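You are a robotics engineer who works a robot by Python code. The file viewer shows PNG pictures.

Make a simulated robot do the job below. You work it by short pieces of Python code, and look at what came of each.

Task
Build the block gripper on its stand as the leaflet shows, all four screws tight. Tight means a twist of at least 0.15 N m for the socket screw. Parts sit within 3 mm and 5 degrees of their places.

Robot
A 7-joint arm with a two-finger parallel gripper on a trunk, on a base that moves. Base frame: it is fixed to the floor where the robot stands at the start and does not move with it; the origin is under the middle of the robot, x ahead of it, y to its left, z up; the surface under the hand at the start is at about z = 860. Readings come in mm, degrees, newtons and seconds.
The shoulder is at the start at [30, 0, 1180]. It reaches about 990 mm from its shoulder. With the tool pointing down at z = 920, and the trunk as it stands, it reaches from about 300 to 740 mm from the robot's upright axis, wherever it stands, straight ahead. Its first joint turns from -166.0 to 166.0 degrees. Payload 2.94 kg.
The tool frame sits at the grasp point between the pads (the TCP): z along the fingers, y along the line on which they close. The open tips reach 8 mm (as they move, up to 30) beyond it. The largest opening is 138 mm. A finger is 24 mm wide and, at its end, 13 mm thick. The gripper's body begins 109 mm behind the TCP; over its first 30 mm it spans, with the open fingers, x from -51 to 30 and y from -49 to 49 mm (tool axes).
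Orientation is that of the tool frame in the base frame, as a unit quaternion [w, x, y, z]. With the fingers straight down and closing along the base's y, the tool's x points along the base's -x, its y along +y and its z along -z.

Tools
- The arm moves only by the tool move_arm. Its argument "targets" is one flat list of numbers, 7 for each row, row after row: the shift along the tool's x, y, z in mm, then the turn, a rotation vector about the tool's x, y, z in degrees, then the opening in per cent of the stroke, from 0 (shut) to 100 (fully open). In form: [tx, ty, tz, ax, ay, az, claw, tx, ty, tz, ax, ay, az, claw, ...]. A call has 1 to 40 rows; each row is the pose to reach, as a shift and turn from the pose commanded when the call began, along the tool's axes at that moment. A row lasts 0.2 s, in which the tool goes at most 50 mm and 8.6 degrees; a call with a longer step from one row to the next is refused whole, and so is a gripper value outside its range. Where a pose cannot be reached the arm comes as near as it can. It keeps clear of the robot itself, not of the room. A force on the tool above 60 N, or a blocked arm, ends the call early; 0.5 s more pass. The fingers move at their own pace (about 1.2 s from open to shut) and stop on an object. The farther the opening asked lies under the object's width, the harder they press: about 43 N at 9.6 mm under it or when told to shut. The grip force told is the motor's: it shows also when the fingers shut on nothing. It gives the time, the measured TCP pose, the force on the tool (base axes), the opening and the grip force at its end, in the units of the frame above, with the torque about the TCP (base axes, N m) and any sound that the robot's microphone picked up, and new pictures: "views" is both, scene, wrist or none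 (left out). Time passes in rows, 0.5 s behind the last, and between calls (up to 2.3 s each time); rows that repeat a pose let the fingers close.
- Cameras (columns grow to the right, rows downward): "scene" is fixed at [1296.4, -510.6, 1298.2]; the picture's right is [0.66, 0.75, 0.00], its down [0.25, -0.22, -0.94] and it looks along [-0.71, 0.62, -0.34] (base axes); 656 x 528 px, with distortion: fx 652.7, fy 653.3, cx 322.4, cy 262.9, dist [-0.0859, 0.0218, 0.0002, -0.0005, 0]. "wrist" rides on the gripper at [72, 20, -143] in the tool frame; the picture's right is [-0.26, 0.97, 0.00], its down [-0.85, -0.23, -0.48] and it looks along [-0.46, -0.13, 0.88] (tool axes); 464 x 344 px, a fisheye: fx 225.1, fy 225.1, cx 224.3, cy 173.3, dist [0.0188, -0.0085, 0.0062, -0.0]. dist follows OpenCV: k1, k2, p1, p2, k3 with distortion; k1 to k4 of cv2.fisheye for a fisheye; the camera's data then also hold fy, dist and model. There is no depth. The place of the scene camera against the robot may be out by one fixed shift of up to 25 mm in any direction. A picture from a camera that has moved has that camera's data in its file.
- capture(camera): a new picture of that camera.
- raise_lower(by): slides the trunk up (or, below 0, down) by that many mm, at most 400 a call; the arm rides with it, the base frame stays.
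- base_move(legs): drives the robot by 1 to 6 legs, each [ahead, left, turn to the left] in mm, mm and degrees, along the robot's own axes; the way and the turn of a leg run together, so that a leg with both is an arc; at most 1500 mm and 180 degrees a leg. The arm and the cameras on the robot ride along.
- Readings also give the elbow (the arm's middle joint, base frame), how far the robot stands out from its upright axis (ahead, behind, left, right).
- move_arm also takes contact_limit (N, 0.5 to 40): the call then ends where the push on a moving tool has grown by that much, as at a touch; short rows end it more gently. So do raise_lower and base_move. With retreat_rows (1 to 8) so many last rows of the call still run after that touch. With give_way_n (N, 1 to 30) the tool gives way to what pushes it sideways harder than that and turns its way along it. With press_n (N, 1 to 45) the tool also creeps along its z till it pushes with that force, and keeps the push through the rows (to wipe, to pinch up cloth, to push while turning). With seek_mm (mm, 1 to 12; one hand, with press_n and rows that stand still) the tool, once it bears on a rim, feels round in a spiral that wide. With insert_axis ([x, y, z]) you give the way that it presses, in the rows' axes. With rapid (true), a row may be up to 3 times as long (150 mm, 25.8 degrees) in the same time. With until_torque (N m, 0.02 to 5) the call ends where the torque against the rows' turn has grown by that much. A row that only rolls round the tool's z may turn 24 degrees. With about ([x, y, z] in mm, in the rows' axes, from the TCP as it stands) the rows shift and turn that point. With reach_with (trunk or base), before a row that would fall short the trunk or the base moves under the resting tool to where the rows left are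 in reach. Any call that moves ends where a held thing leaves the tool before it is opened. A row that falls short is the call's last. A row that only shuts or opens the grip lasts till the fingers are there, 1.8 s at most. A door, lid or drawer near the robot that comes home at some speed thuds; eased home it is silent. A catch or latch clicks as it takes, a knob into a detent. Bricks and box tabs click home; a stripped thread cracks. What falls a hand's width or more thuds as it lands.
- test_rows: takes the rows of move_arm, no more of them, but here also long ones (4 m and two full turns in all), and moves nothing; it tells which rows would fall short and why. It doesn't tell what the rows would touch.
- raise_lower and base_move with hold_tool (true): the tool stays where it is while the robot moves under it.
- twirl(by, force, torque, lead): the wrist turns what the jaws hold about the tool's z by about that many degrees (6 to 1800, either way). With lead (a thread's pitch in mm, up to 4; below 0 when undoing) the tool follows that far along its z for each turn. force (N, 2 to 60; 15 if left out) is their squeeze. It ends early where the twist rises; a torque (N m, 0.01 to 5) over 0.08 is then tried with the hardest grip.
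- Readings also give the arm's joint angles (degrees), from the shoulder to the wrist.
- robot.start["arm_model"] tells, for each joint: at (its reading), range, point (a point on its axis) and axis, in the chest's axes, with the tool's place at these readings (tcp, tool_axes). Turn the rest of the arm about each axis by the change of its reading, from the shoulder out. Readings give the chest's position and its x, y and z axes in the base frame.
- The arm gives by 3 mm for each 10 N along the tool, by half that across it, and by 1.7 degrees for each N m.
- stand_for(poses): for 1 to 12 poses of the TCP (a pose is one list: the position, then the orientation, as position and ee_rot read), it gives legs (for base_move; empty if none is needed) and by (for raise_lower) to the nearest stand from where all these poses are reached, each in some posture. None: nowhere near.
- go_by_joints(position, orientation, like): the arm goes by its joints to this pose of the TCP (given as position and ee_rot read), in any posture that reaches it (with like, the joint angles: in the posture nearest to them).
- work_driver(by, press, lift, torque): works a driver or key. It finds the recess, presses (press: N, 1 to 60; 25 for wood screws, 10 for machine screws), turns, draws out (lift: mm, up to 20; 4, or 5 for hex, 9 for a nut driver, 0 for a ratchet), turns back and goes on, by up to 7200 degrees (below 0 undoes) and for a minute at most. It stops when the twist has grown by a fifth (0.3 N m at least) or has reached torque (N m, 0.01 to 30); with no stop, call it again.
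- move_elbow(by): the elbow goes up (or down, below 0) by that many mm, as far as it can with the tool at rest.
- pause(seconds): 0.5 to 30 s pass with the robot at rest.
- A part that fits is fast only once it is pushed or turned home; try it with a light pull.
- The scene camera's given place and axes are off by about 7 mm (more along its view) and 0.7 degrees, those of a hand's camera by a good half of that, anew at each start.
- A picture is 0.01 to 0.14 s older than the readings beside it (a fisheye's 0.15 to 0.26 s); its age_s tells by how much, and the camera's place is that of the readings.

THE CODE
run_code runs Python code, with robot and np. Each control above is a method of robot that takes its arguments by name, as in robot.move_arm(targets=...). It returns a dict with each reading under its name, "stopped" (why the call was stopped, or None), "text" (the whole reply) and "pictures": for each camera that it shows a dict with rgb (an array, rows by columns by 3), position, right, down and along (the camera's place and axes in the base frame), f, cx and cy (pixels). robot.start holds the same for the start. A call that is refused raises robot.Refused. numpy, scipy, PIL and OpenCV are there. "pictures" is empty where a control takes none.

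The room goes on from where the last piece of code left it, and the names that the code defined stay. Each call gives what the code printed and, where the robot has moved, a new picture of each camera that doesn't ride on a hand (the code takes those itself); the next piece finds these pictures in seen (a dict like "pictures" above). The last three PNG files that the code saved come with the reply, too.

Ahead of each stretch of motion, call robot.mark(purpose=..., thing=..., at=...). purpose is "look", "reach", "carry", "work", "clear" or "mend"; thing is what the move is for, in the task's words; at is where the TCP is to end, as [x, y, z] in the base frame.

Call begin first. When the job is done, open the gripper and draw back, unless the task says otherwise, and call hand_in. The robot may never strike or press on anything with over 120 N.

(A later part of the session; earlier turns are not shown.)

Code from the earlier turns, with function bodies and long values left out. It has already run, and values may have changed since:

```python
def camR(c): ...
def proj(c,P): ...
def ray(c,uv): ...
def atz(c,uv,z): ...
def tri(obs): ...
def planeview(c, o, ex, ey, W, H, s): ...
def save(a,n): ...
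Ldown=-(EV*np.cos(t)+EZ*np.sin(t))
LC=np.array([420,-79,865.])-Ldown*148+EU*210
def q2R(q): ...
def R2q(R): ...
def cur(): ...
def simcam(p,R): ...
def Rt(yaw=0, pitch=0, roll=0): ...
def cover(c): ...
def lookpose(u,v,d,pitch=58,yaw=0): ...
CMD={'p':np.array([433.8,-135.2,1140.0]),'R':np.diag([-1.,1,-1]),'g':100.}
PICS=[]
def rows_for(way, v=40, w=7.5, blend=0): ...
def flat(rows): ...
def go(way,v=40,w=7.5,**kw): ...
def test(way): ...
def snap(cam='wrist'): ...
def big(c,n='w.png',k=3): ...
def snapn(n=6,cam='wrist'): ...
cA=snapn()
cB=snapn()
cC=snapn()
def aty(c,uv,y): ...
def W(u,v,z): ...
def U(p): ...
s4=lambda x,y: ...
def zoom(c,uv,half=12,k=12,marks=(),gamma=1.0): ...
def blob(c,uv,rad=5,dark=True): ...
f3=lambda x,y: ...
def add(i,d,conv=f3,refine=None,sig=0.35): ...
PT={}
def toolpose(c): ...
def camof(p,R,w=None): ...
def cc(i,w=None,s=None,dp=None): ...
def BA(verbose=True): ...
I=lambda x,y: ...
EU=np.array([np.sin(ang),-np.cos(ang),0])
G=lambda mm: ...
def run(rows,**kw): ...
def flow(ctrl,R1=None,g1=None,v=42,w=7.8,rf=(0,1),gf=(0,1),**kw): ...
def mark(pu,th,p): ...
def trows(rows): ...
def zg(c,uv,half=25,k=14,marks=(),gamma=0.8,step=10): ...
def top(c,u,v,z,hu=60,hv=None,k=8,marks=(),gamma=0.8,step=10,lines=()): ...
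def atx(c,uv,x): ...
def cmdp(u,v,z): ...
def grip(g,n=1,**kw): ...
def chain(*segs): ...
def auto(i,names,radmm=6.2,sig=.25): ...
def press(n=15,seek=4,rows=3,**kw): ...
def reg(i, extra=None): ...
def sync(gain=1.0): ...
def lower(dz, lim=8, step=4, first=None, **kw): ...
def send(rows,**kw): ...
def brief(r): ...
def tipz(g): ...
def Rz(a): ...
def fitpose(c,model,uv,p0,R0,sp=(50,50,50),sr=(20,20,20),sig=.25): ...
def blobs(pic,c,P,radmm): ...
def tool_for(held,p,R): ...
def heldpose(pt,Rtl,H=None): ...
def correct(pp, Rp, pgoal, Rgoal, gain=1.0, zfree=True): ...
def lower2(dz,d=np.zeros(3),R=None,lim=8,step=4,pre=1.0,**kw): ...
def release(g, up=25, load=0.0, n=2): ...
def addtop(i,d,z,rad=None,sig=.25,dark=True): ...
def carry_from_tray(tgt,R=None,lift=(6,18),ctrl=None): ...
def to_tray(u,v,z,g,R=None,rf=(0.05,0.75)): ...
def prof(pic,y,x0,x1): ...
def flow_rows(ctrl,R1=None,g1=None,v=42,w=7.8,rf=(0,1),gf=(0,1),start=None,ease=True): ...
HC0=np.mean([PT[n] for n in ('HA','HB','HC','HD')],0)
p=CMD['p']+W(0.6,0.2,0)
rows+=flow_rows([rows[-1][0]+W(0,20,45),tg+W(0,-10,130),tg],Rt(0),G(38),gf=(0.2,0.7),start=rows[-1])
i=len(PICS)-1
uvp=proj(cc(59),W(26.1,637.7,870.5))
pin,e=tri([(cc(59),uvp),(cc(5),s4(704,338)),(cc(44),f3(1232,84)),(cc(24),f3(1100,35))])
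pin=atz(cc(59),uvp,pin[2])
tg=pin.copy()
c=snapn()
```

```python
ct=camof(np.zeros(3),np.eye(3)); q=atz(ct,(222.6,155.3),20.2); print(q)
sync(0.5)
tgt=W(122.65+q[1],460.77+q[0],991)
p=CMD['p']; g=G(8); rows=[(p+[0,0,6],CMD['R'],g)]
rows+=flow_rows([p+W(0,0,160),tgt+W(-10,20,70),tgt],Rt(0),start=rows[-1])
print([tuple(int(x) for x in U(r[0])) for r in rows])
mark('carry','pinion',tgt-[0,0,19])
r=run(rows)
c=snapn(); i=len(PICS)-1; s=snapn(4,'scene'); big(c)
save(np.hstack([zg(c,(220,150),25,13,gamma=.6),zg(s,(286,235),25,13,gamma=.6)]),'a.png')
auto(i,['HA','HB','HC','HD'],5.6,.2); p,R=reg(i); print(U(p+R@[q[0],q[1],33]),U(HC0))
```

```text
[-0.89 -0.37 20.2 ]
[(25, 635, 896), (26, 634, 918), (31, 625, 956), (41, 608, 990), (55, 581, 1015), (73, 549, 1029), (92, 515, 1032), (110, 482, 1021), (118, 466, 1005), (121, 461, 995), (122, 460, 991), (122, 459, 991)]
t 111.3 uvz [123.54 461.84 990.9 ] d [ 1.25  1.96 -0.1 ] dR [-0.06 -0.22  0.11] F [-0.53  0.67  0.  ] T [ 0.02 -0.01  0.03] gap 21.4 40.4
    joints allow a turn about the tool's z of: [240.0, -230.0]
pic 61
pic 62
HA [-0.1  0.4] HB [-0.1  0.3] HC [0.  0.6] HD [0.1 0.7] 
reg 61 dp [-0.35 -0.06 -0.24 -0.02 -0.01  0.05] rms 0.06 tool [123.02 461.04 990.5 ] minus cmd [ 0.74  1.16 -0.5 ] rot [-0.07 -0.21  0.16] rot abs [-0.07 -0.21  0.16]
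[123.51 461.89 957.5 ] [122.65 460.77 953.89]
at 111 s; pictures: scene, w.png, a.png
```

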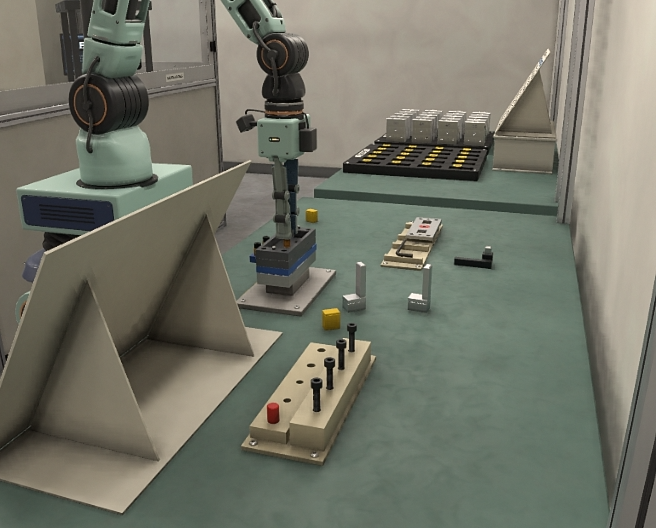

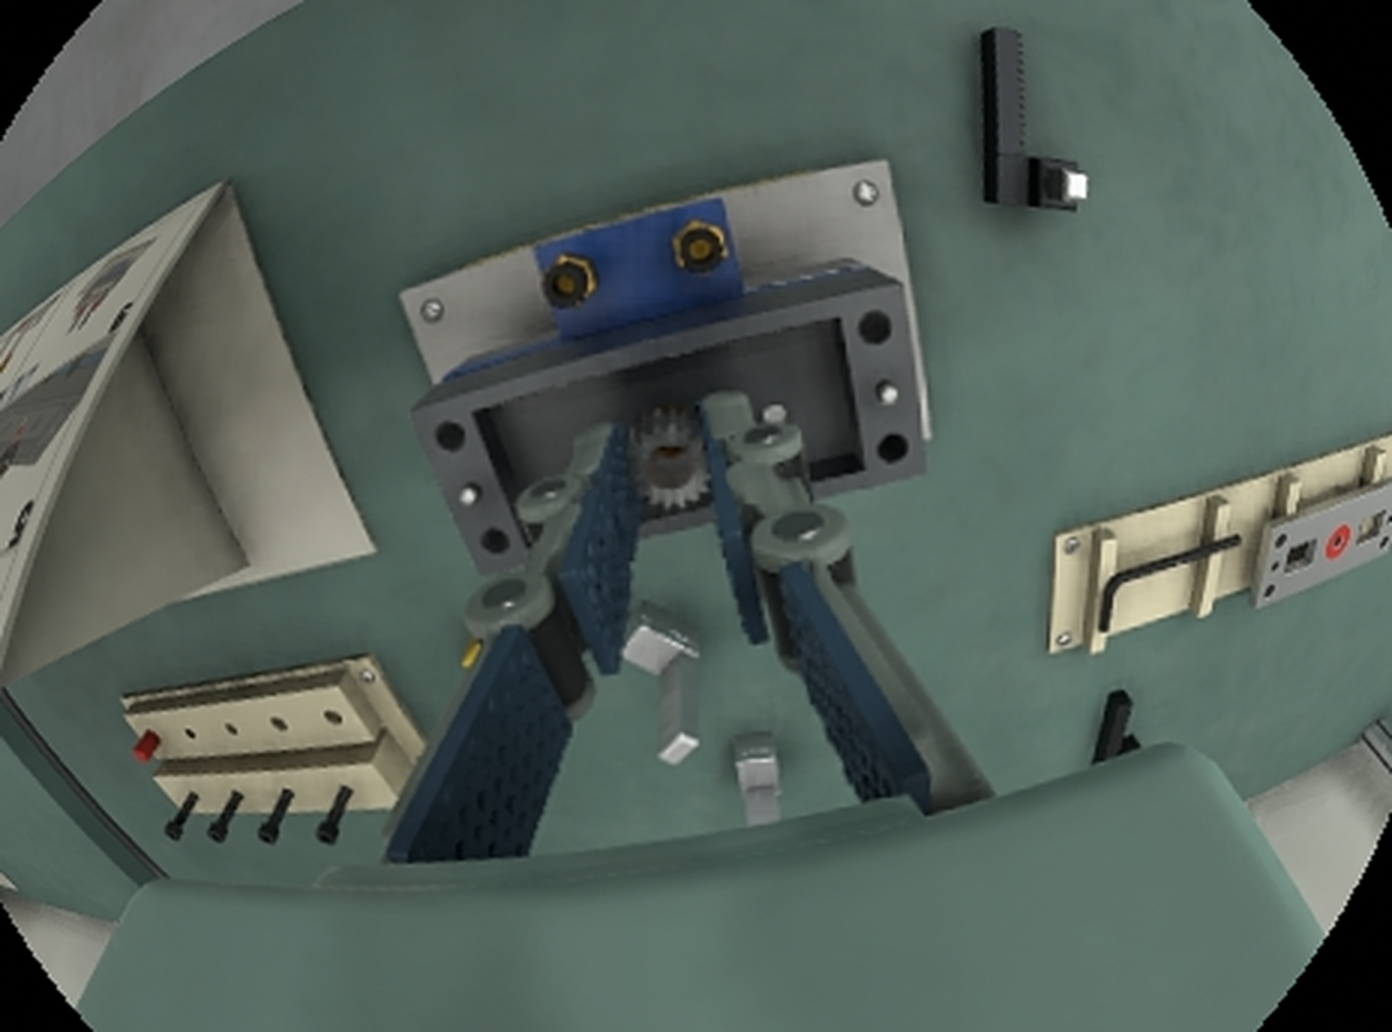

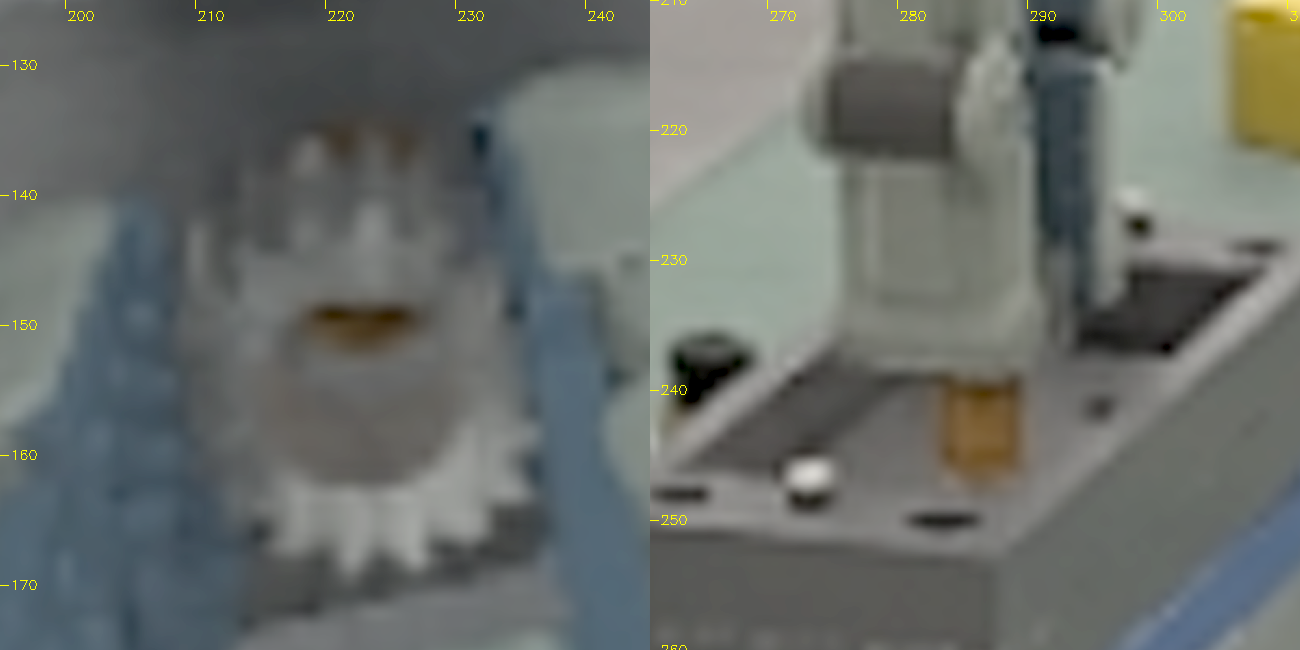

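```python
mark('work','pinion',CMD['p']-[0,0,18])
p=CMD['p']+W(-0.85,-1.05,0)
r=send([(p,CMD['R'],CMD['g'])]*10,press_n=10)
c=snapn(); save(zg(c,(220,150),25,16,gamma=.6),'a.png')
```

```text
t 113.5 uvz [122.63 461.69 971.6 ] d [1.19 2.85 0.  ] dR [-0.03 -0.11  0.11] F [ 0.35 -1.73  7.8 ] T [-0.05  0.04  0.  ] gap 21.4 40.1
    mean force: [-0.31, -0.2, 4.61] / joints allow a turn about the tool's z of: [230.0, -230.0]
pic 63
at 114 s; pictures: scene, a.png
```

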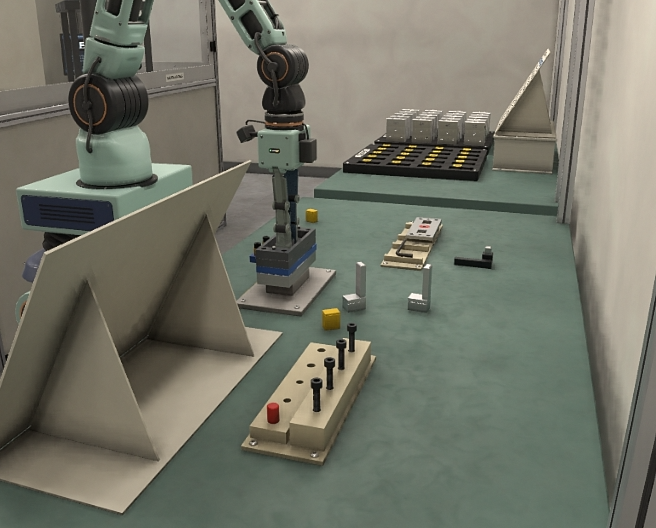

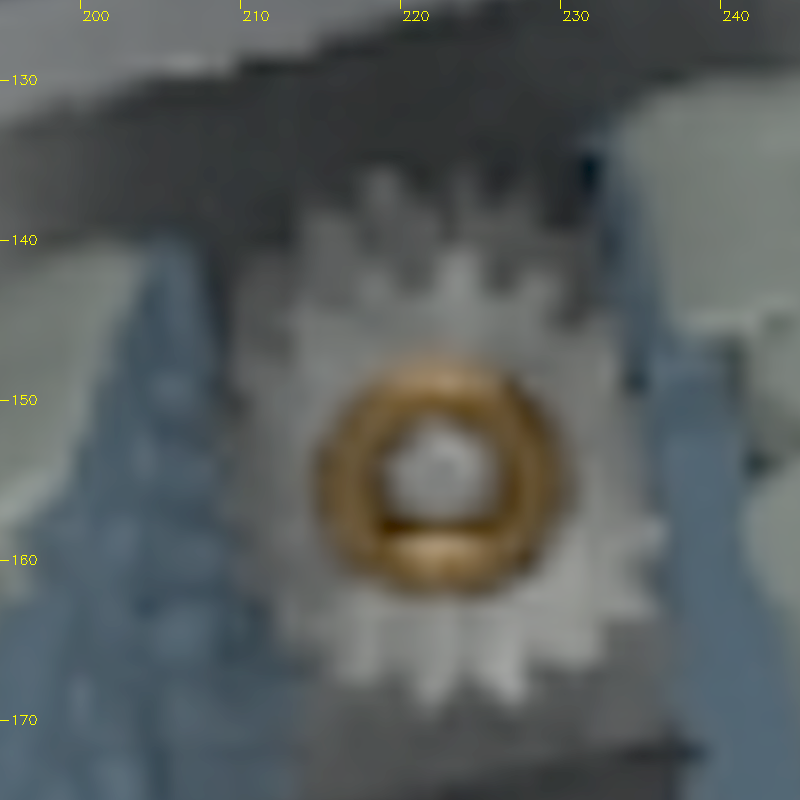

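```python
mark('clear','pinion',CMD['p']+[0,0,22])
r=run(release(G(32),24,7.8))
save(np.vstack([np.hstack([zg(PICS[j],uv,36,9,gamma=.55) for j,uv in ((12,(322,36)),(41,(368,75)))]),np.hstack([zg(PICS[j],uv,36,9,gamma=.55) for j,uv in ((59,(357,218)),(5,(474,258)))])]),'a.png')
save(planeview(cC,LC+EU*-47+Ldown*5,EU,Ldown,1100,800,22.0),'b.png')
save(planeview(cA,LC+EU*-10+Ldown*-20,EU,Ldown,700,700,28.0),'c.png')
```

```text
t 115.0 uvz [122.18 460.56 997.4 ] d [0.74 1.72 1.8 ] dR [-0.03 -0.11  0.11] F [ 0.07  0.31 -0.2 ] T [-0.02 -0.02  0.  ] gap 31.8 0.0
    joints allow a turn about the tool's z of: [240.0, -230.0]
at 115 s; pictures: scene, a.png, b.png, c.png
```

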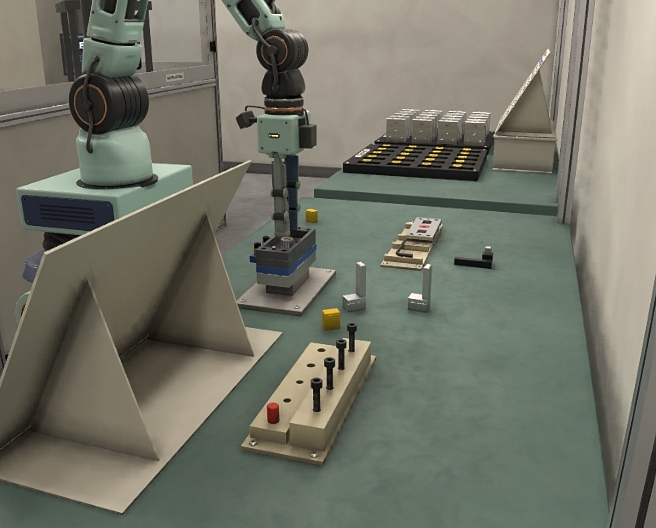

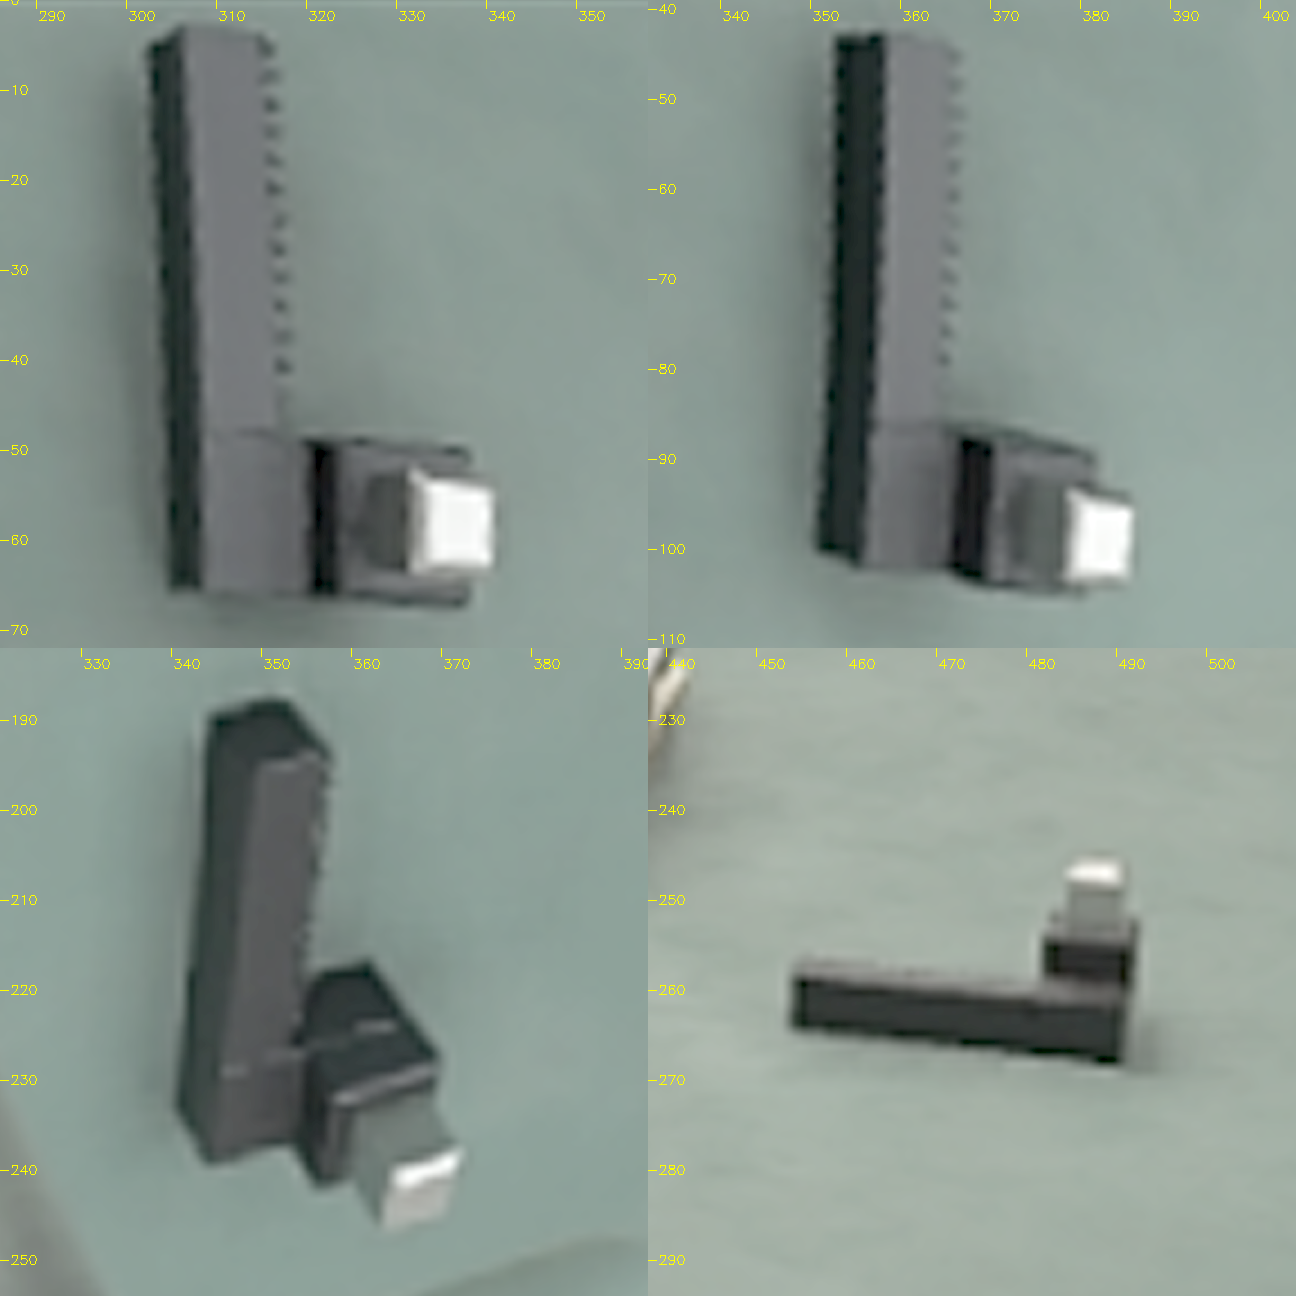

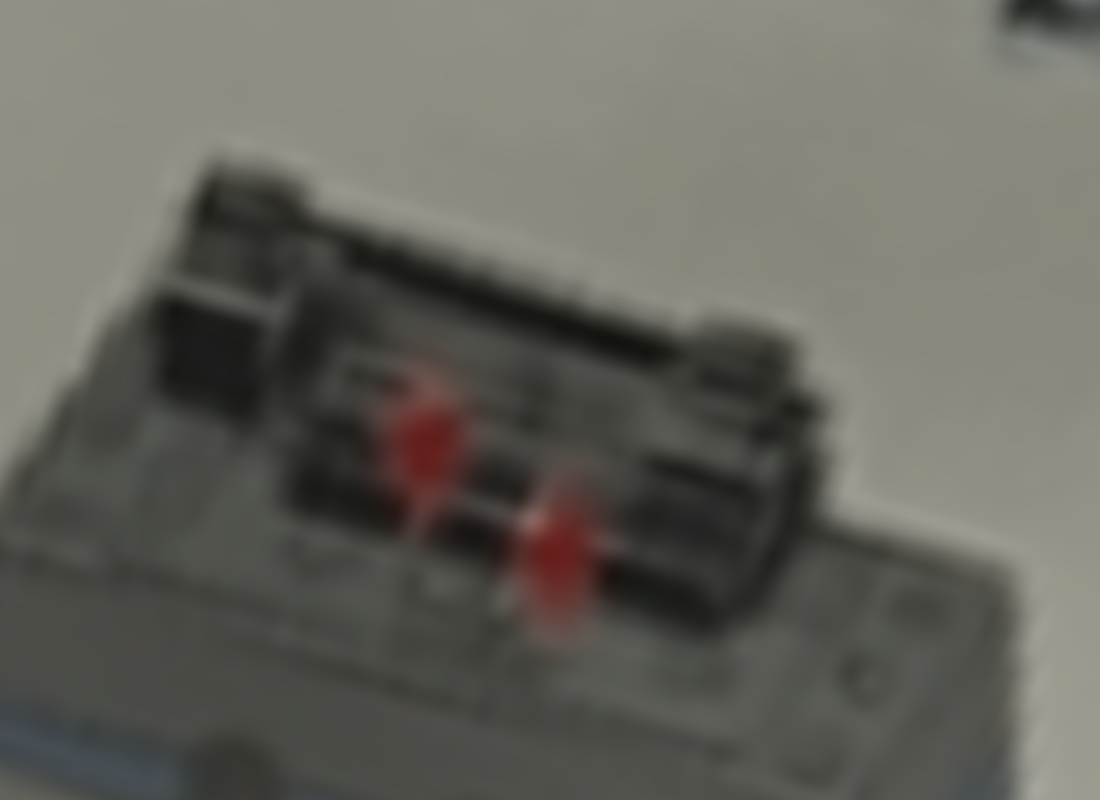

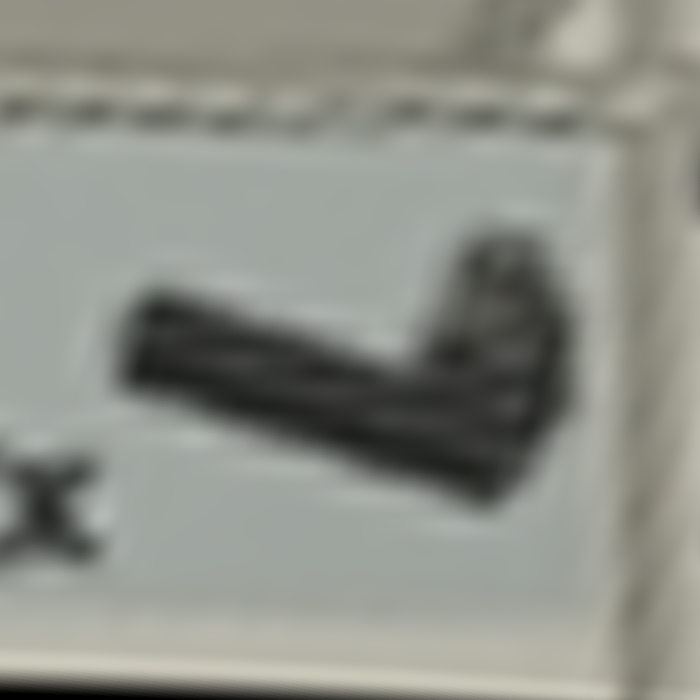

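```python
T={'a':[(12,(306.3,3.3)),(41,(358.2,42.9)),(5,(264.8,251.0))],'ab':[(12,(302.4,5.0)),(41,(352.8,43.2)),(5,(265.0,256.2))],
'b':[(12,(308.4,65.8)),(41,(355.9,102.1))],'bb':[(12,(304.7,65.3)),(41,(350.6,99.9))],
'k1':[(12,(323.4,49.1)),(41,(370.7,88.1))],'k2':[(12,(323.4,66.7)),(41,(370,104.3))],'k3':[(12,(338,50)),(41,(381.8,89.6))],
'post':[(12,(336.2,58.1)),(41,(382.2,98.6)),(5,(297,240.8))],
'2a':[(59,(348.7,195.2)),(5,(454.0,258.3))],'2b':[(59,(344.3,239.3)),(5,(490.6,261.2))],'2post':[(59,(367.3,242.6)),(5,(487.6,246.8))],'2k1':[(59,(358,232.3)),(5,(482,254.2))]}
for n,o in T.items():
    p,e=tri([(cc(j),uv) for j,uv in o]); print(n,U(p),e)
save(np.vstack([top(23,-256,641,884.5,85,40,7,gamma=.7),top(12,-256,641,884.5,85,40,7,gamma=.7)]),'a.png')
save(np.hstack([top(12,-60,365,871.5,40,55,8,gamma=.55),top(12,-60,365,882.5,40,55,8,gamma=.55)]),'b.png')
save(planeview(cB,LC+EU*152+Ldown*108,EU,Ldown,1400,800,18.0),'c.png')
```

```text
a [-31.84 355.07 869.58] [array([-0.1, -0.3]), array([-0.1, -0.1]), array([ 0.3, -0. ])]
ab [-31.17 355.   858.59] [array([-0.1,  0.1]), array([ 0. , -0.2]), array([ 0.1, -0. ])]
b [-17.4  424.82 871.69] [array([ 0.2, -0.2]), array([-0.1,  0.2])]
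bb [-17.89 424.9  857.87] [array([ 0.1, -0.1]), array([-0.1,  0.1])]
k1 [-35.35 408.68 879.8 ] [array([ 0.2, -0.2]), array([-0.2,  0.2])]
k2 [-30.17 427.04 883.51] [array([ 0.3, -0.4]), array([-0.3,  0.4])]
k3 [-51.85 411.94 880.9 ] [array([-0.1,  0.1]), array([ 0.1, -0.1])]
post [-42.2  419.75 893.63] [array([0.6, 0.2]), array([0.1, 0.5]), array([-0.4,  0.2])]
2a [-94.24 728.3  870.92] [array([ 0.1, -0. ]), array([0., 0.])]
2b [-92.4  798.79 872.7 ] [array([0.1, 0.1]), array([-0.1,  0.1])]
2post [-113.88  790.26  895.01] [array([-0.2, -0.4]), array([ 0.2, -0.3])]
2k1 [-105.73  781.23  881.61] [array([-0.3, -0.5]), array([ 0.2, -0.3])]
at 115 s; pictures: a.png, b.png, c.png
```

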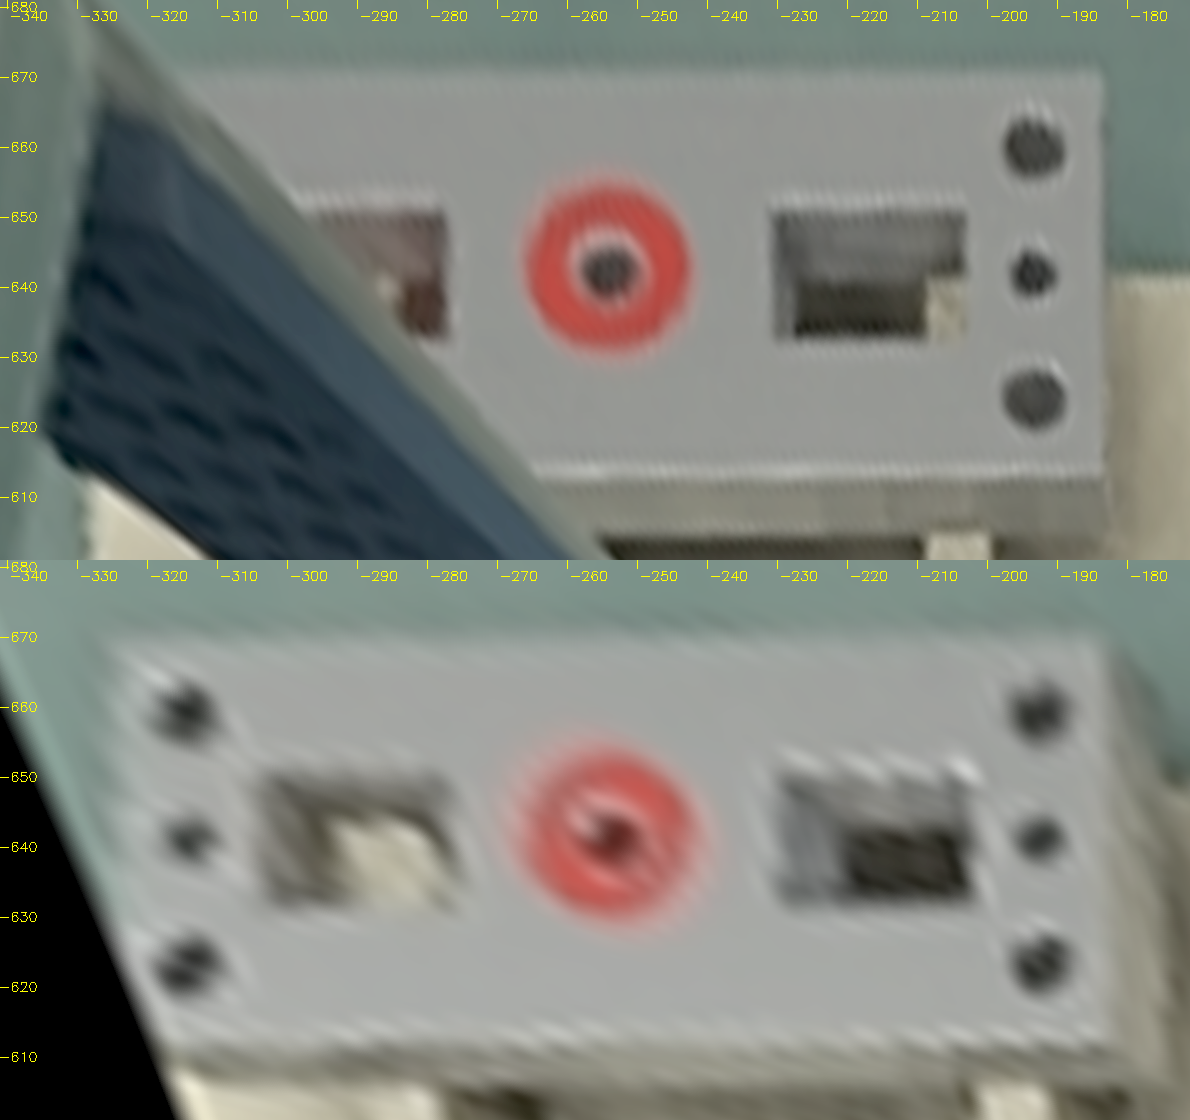

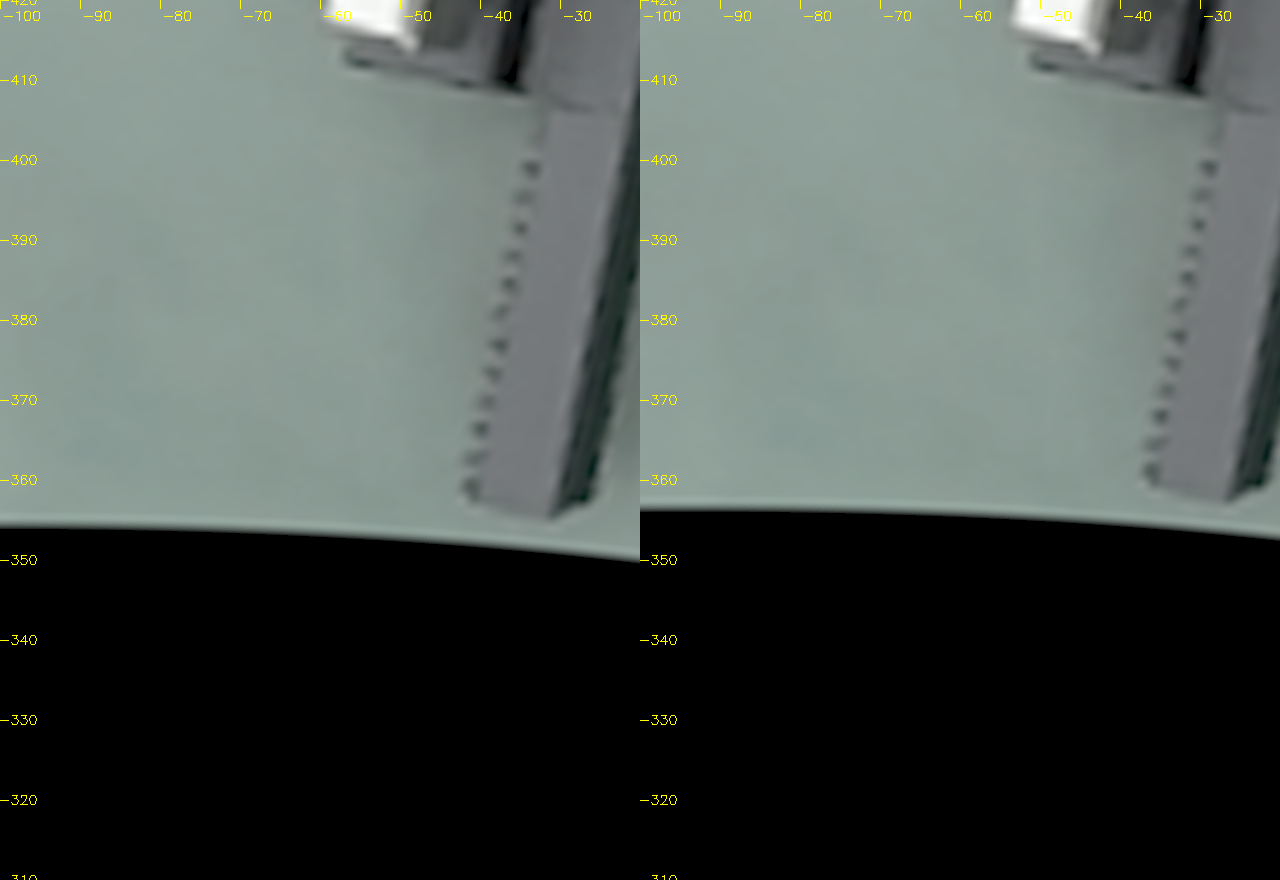

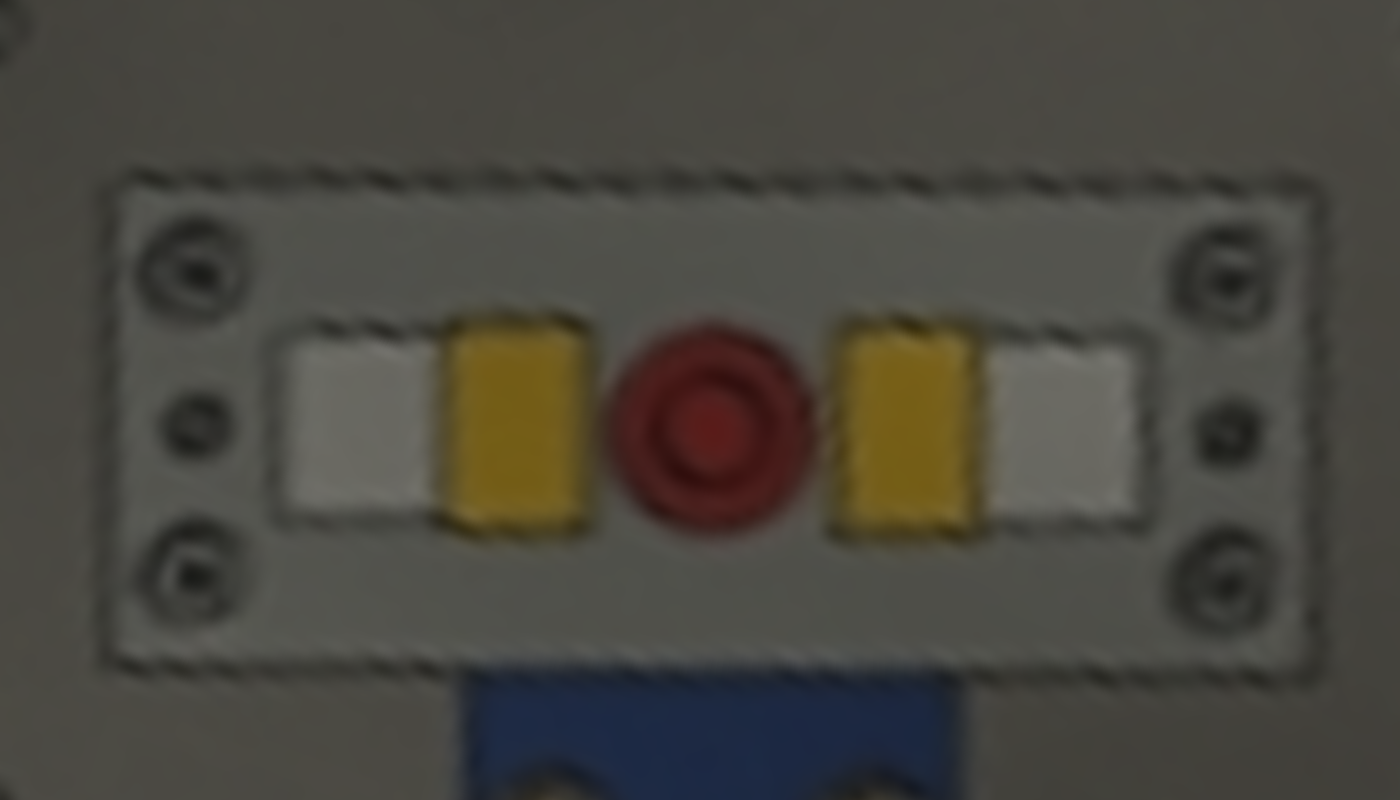

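```python
sync(0.6)
tg=W(-41.3,419.5,937)
mark('reach','rack',W(-41.3,419.5,904))
rows=flow_rows([CMD['p']+W(-30,-5,40),tg+[0,0,90],tg],Rt(-11.7),G(32))
print([tuple(int(x) for x in U(r[0])) for r in rows])
r=run(rows)
c=snapn(); i=len(PICS)-1; big(c)
save(np.hstack([top(i,-35,395,z,28,50,9,gamma=.55) for z in (871.3,882,894.5)]),'a.png')
```

```text
[(105, 456, 1009), (68, 447, 1018), (31, 438, 1016), (-4, 429, 1002), (-31, 422, 975), (-39, 419, 953), (-41, 419, 941), (-41, 419, 937), (-41, 419, 937)]
t 117.0 uvz [-41.76 418.3  935.4 ] d [-0.46 -1.2  -1.6 ] dR [ 0.13 -0.3   0.18] F [ 1.34  1.06 -0.6 ] T [-0.03  0.02 -0.01] gap 31.8 0.3
    joints allow a turn about the tool's z of: [200.0, -270.0]
pic 64
at 117 s; pictures: scene, w.png, a.png
```

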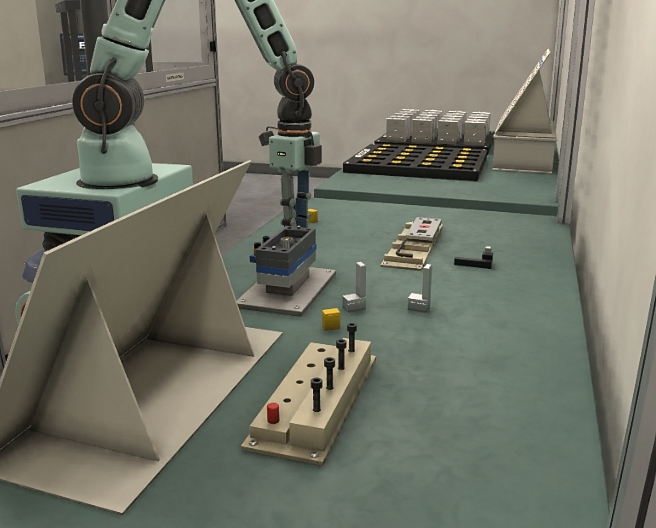

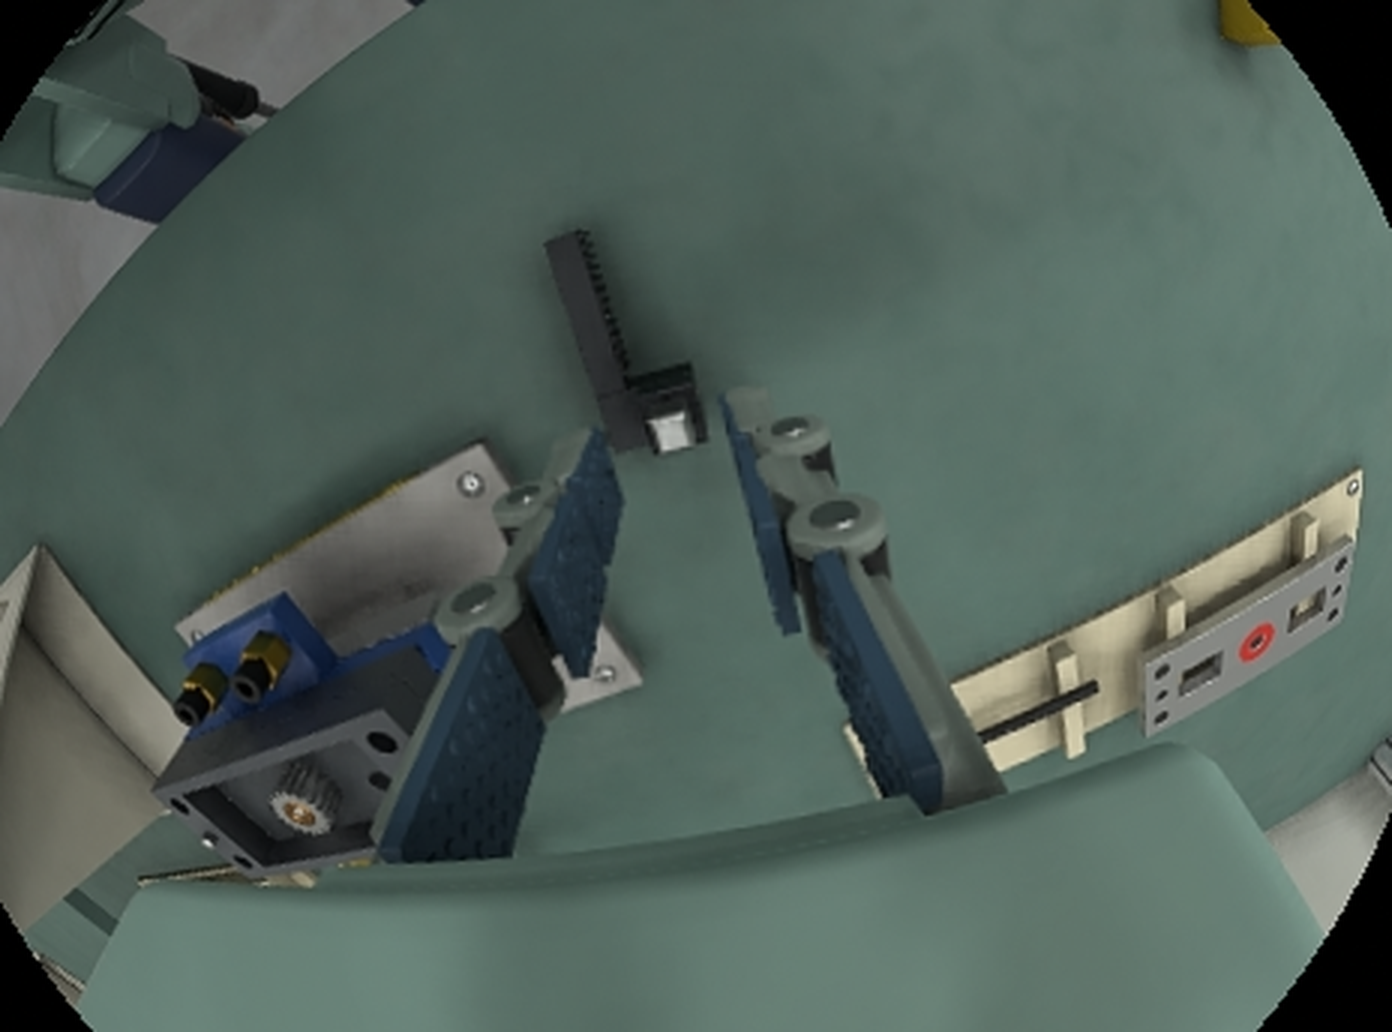

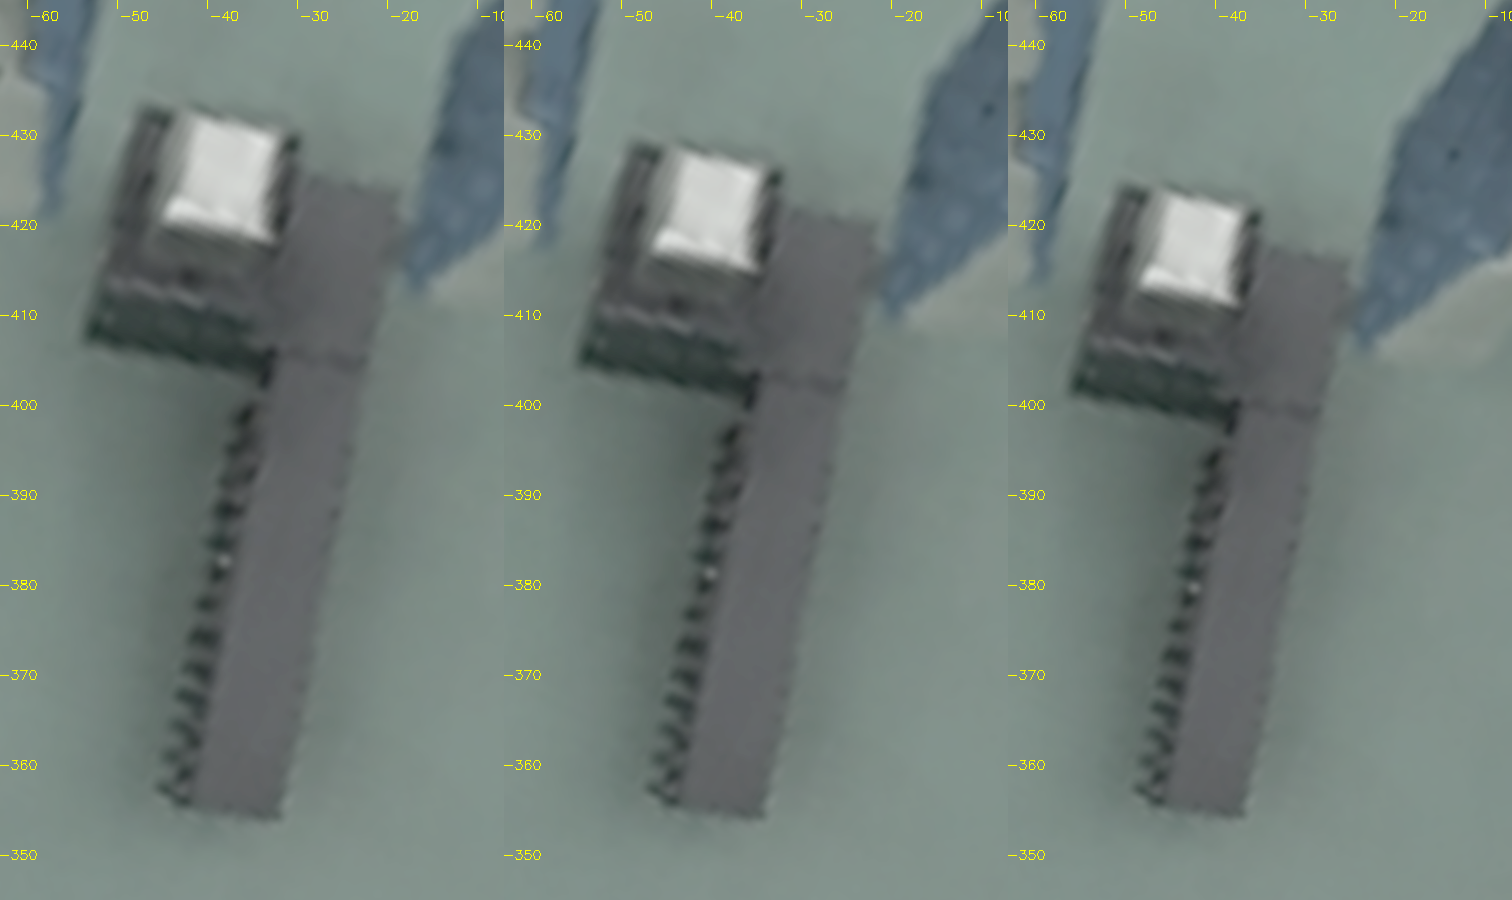

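```python
add(64,dict(FL=(471,484),BL=(604,673),cov=(1257,641),kFL=(1353,487),HC=(381,742),HA=(180,804),e1=(40,544)),sig=.5)
uvk=proj(cc(64),W(-42.1,418.1,882))
reg(64); k=atz(cc(64),uvk,882); print(U(k))
sync(0.9)
tg=k.copy(); tg[2]=874.6+28.6
r=run(flow_rows([tg],Rt(-10.6),G(28),v=16,ease=False)+[(tg,Rt(-10.6),G(6))])
c=snapn(); i=len(PICS)-1; save(zg(c,(210,120),55,11,gamma=.55),'a.png')
```

```text
reg 64 dp [ 0.85  0.49  1.29 -0.   -0.04 -0.01] rms 0.35 tool [-41.93 418.8  936.92] minus cmd [-0.63 -0.7  -0.08] rot [ 0.14 -0.27  0.09] rot abs [  0.16  -0.25 -11.61]
[-41.83 419.53 882.  ]
t 118.6 uvz [-40.41 420.52 902.3 ] d [ 1.42  1.   -0.9 ] dR [-0.11  0.04  0.12] F [-0.62 -0.44  1.6 ] T [ 0.03 -0.03  0.01] gap 18.1 42.6
    joints allow a turn about the tool's z of: [200.0, -270.0]
pic 65
at 119 s; pictures: scene, a.png
```

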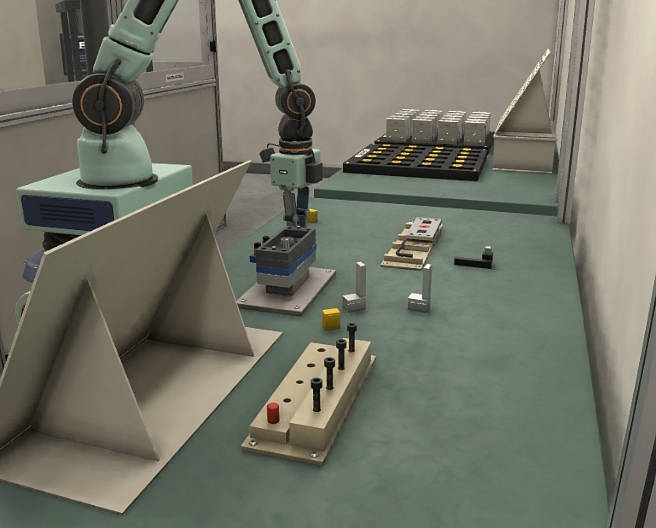

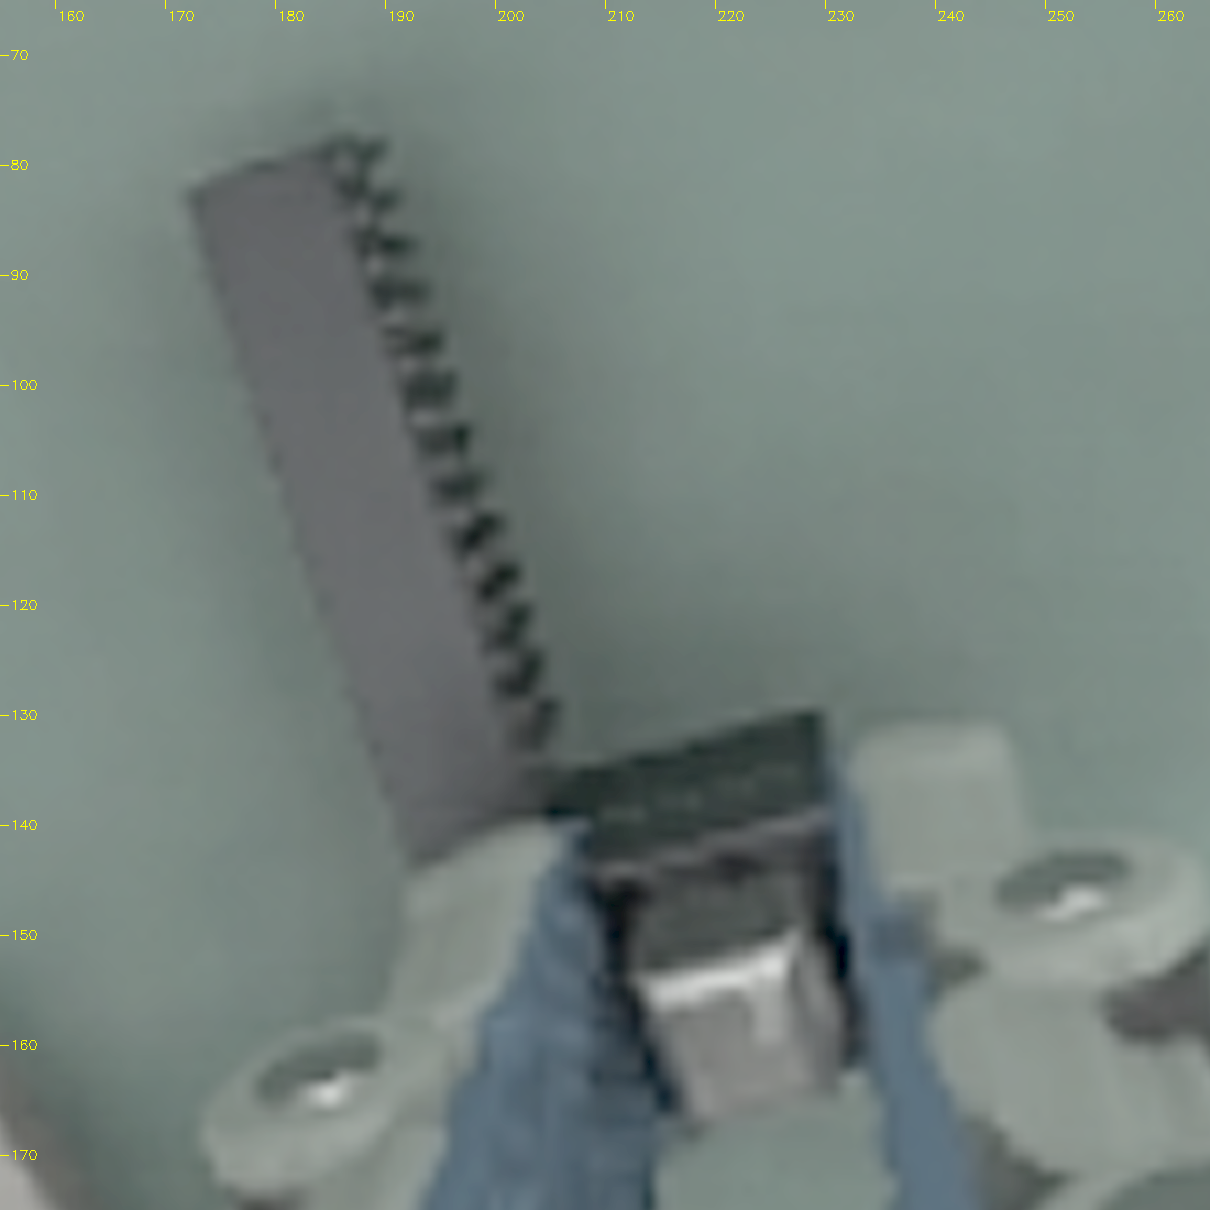

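```python
ct=camof(np.zeros(3),np.eye(3))
print(atz(ct,[(171.8,82.5),(191.7,143.5),(181.3,111.5),(184.2,78.6)],31.2),atz(ct,(222.3,158.7),8),atz(ct,[(229.6,129.6),(205,136)],44.2),atz(ct,[(230,139),(208.5,144.5)],20.5))
sync(0.6)
tgt=HC0+W(38.7+1.0,0,0); tgt[2]=1002.5
p=CMD['p']; rows=[(p+[0,0,6],CMD['R'],CMD['g'])]
rows+=flow_rows([p+W(0,0,190),tgt+W(-40,-5,60),tgt],Rt(-90.2),rf=(0.15,0.85),v=36,start=rows[-1])
print([tuple(int(x) for x in U(r[0])) for r in rows])
```

```text
[[ 62.57 -22.42  31.2 ]
 [ 11.23 -23.12  31.2 ]
 [ 38.82 -22.6   31.2 ]
 [ 62.44 -12.51  31.2 ]] [1.77 0.25 8.  ] [[ 10.39   8.67  44.2 ]
 [ 10.43 -13.11  44.2 ]] [[10.43  8.5  20.5 ]
 [10.45 -8.32 20.5 ]]
[(-40, 419, 908), (-40, 420, 927), (-36, 421, 958), (-30, 422, 978), (-22, 423, 996), (-11, 426, 1013), (2, 429, 1027), (19, 432, 1038), (37, 436, 1045), (57, 440, 1048), (77, 445, 1048), (96, 448, 1044), (115, 452, 1038), (137, 456, 1026), (153, 459, 1013), (160, 460, 1005), (162, 460, 1002), (162, 460, 1002)]
at 119 s; pictures: none, as the robot has not moved
```

```python
tgt=HC0+W(38.7+1.5,0,0); tgt[2]=1002.5
p=CMD['p']; rows=[(p+[0,0,6],CMD['R'],CMD['g'])]
rows+=flow_rows([p+W(0,0,190),tgt+W(-40,-5,60),tgt],Rt(-89.85),rf=(0.15,0.85),v=36,start=rows[-1])
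mark('carry','rack',tgt-[0,0,19])
r=run(rows)
c=snapn(); i=len(PICS)-1; s=snapn(4,'scene'); big(c)
save(np.hstack([zg(c,(210,120),55,7,gamma=.55),zg(s,(283,238),35,11,gamma=.6)]),'a.png')
```

```text
t 122.5 uvz [ 163.96  461.78 1000.3 ] d [ 1.11  1.01 -2.2 ] dR [-0.06  0.1   0.22] F [ 0.29 -0.88 -1.7 ] T [ 0.04 -0.01  0.02] gap 18.1 42.6
    joints allow a turn about the tool's z of: [150.0, -310.0]
pic 66
pic 67
at 123 s; pictures: scene, w.png, a.png
```

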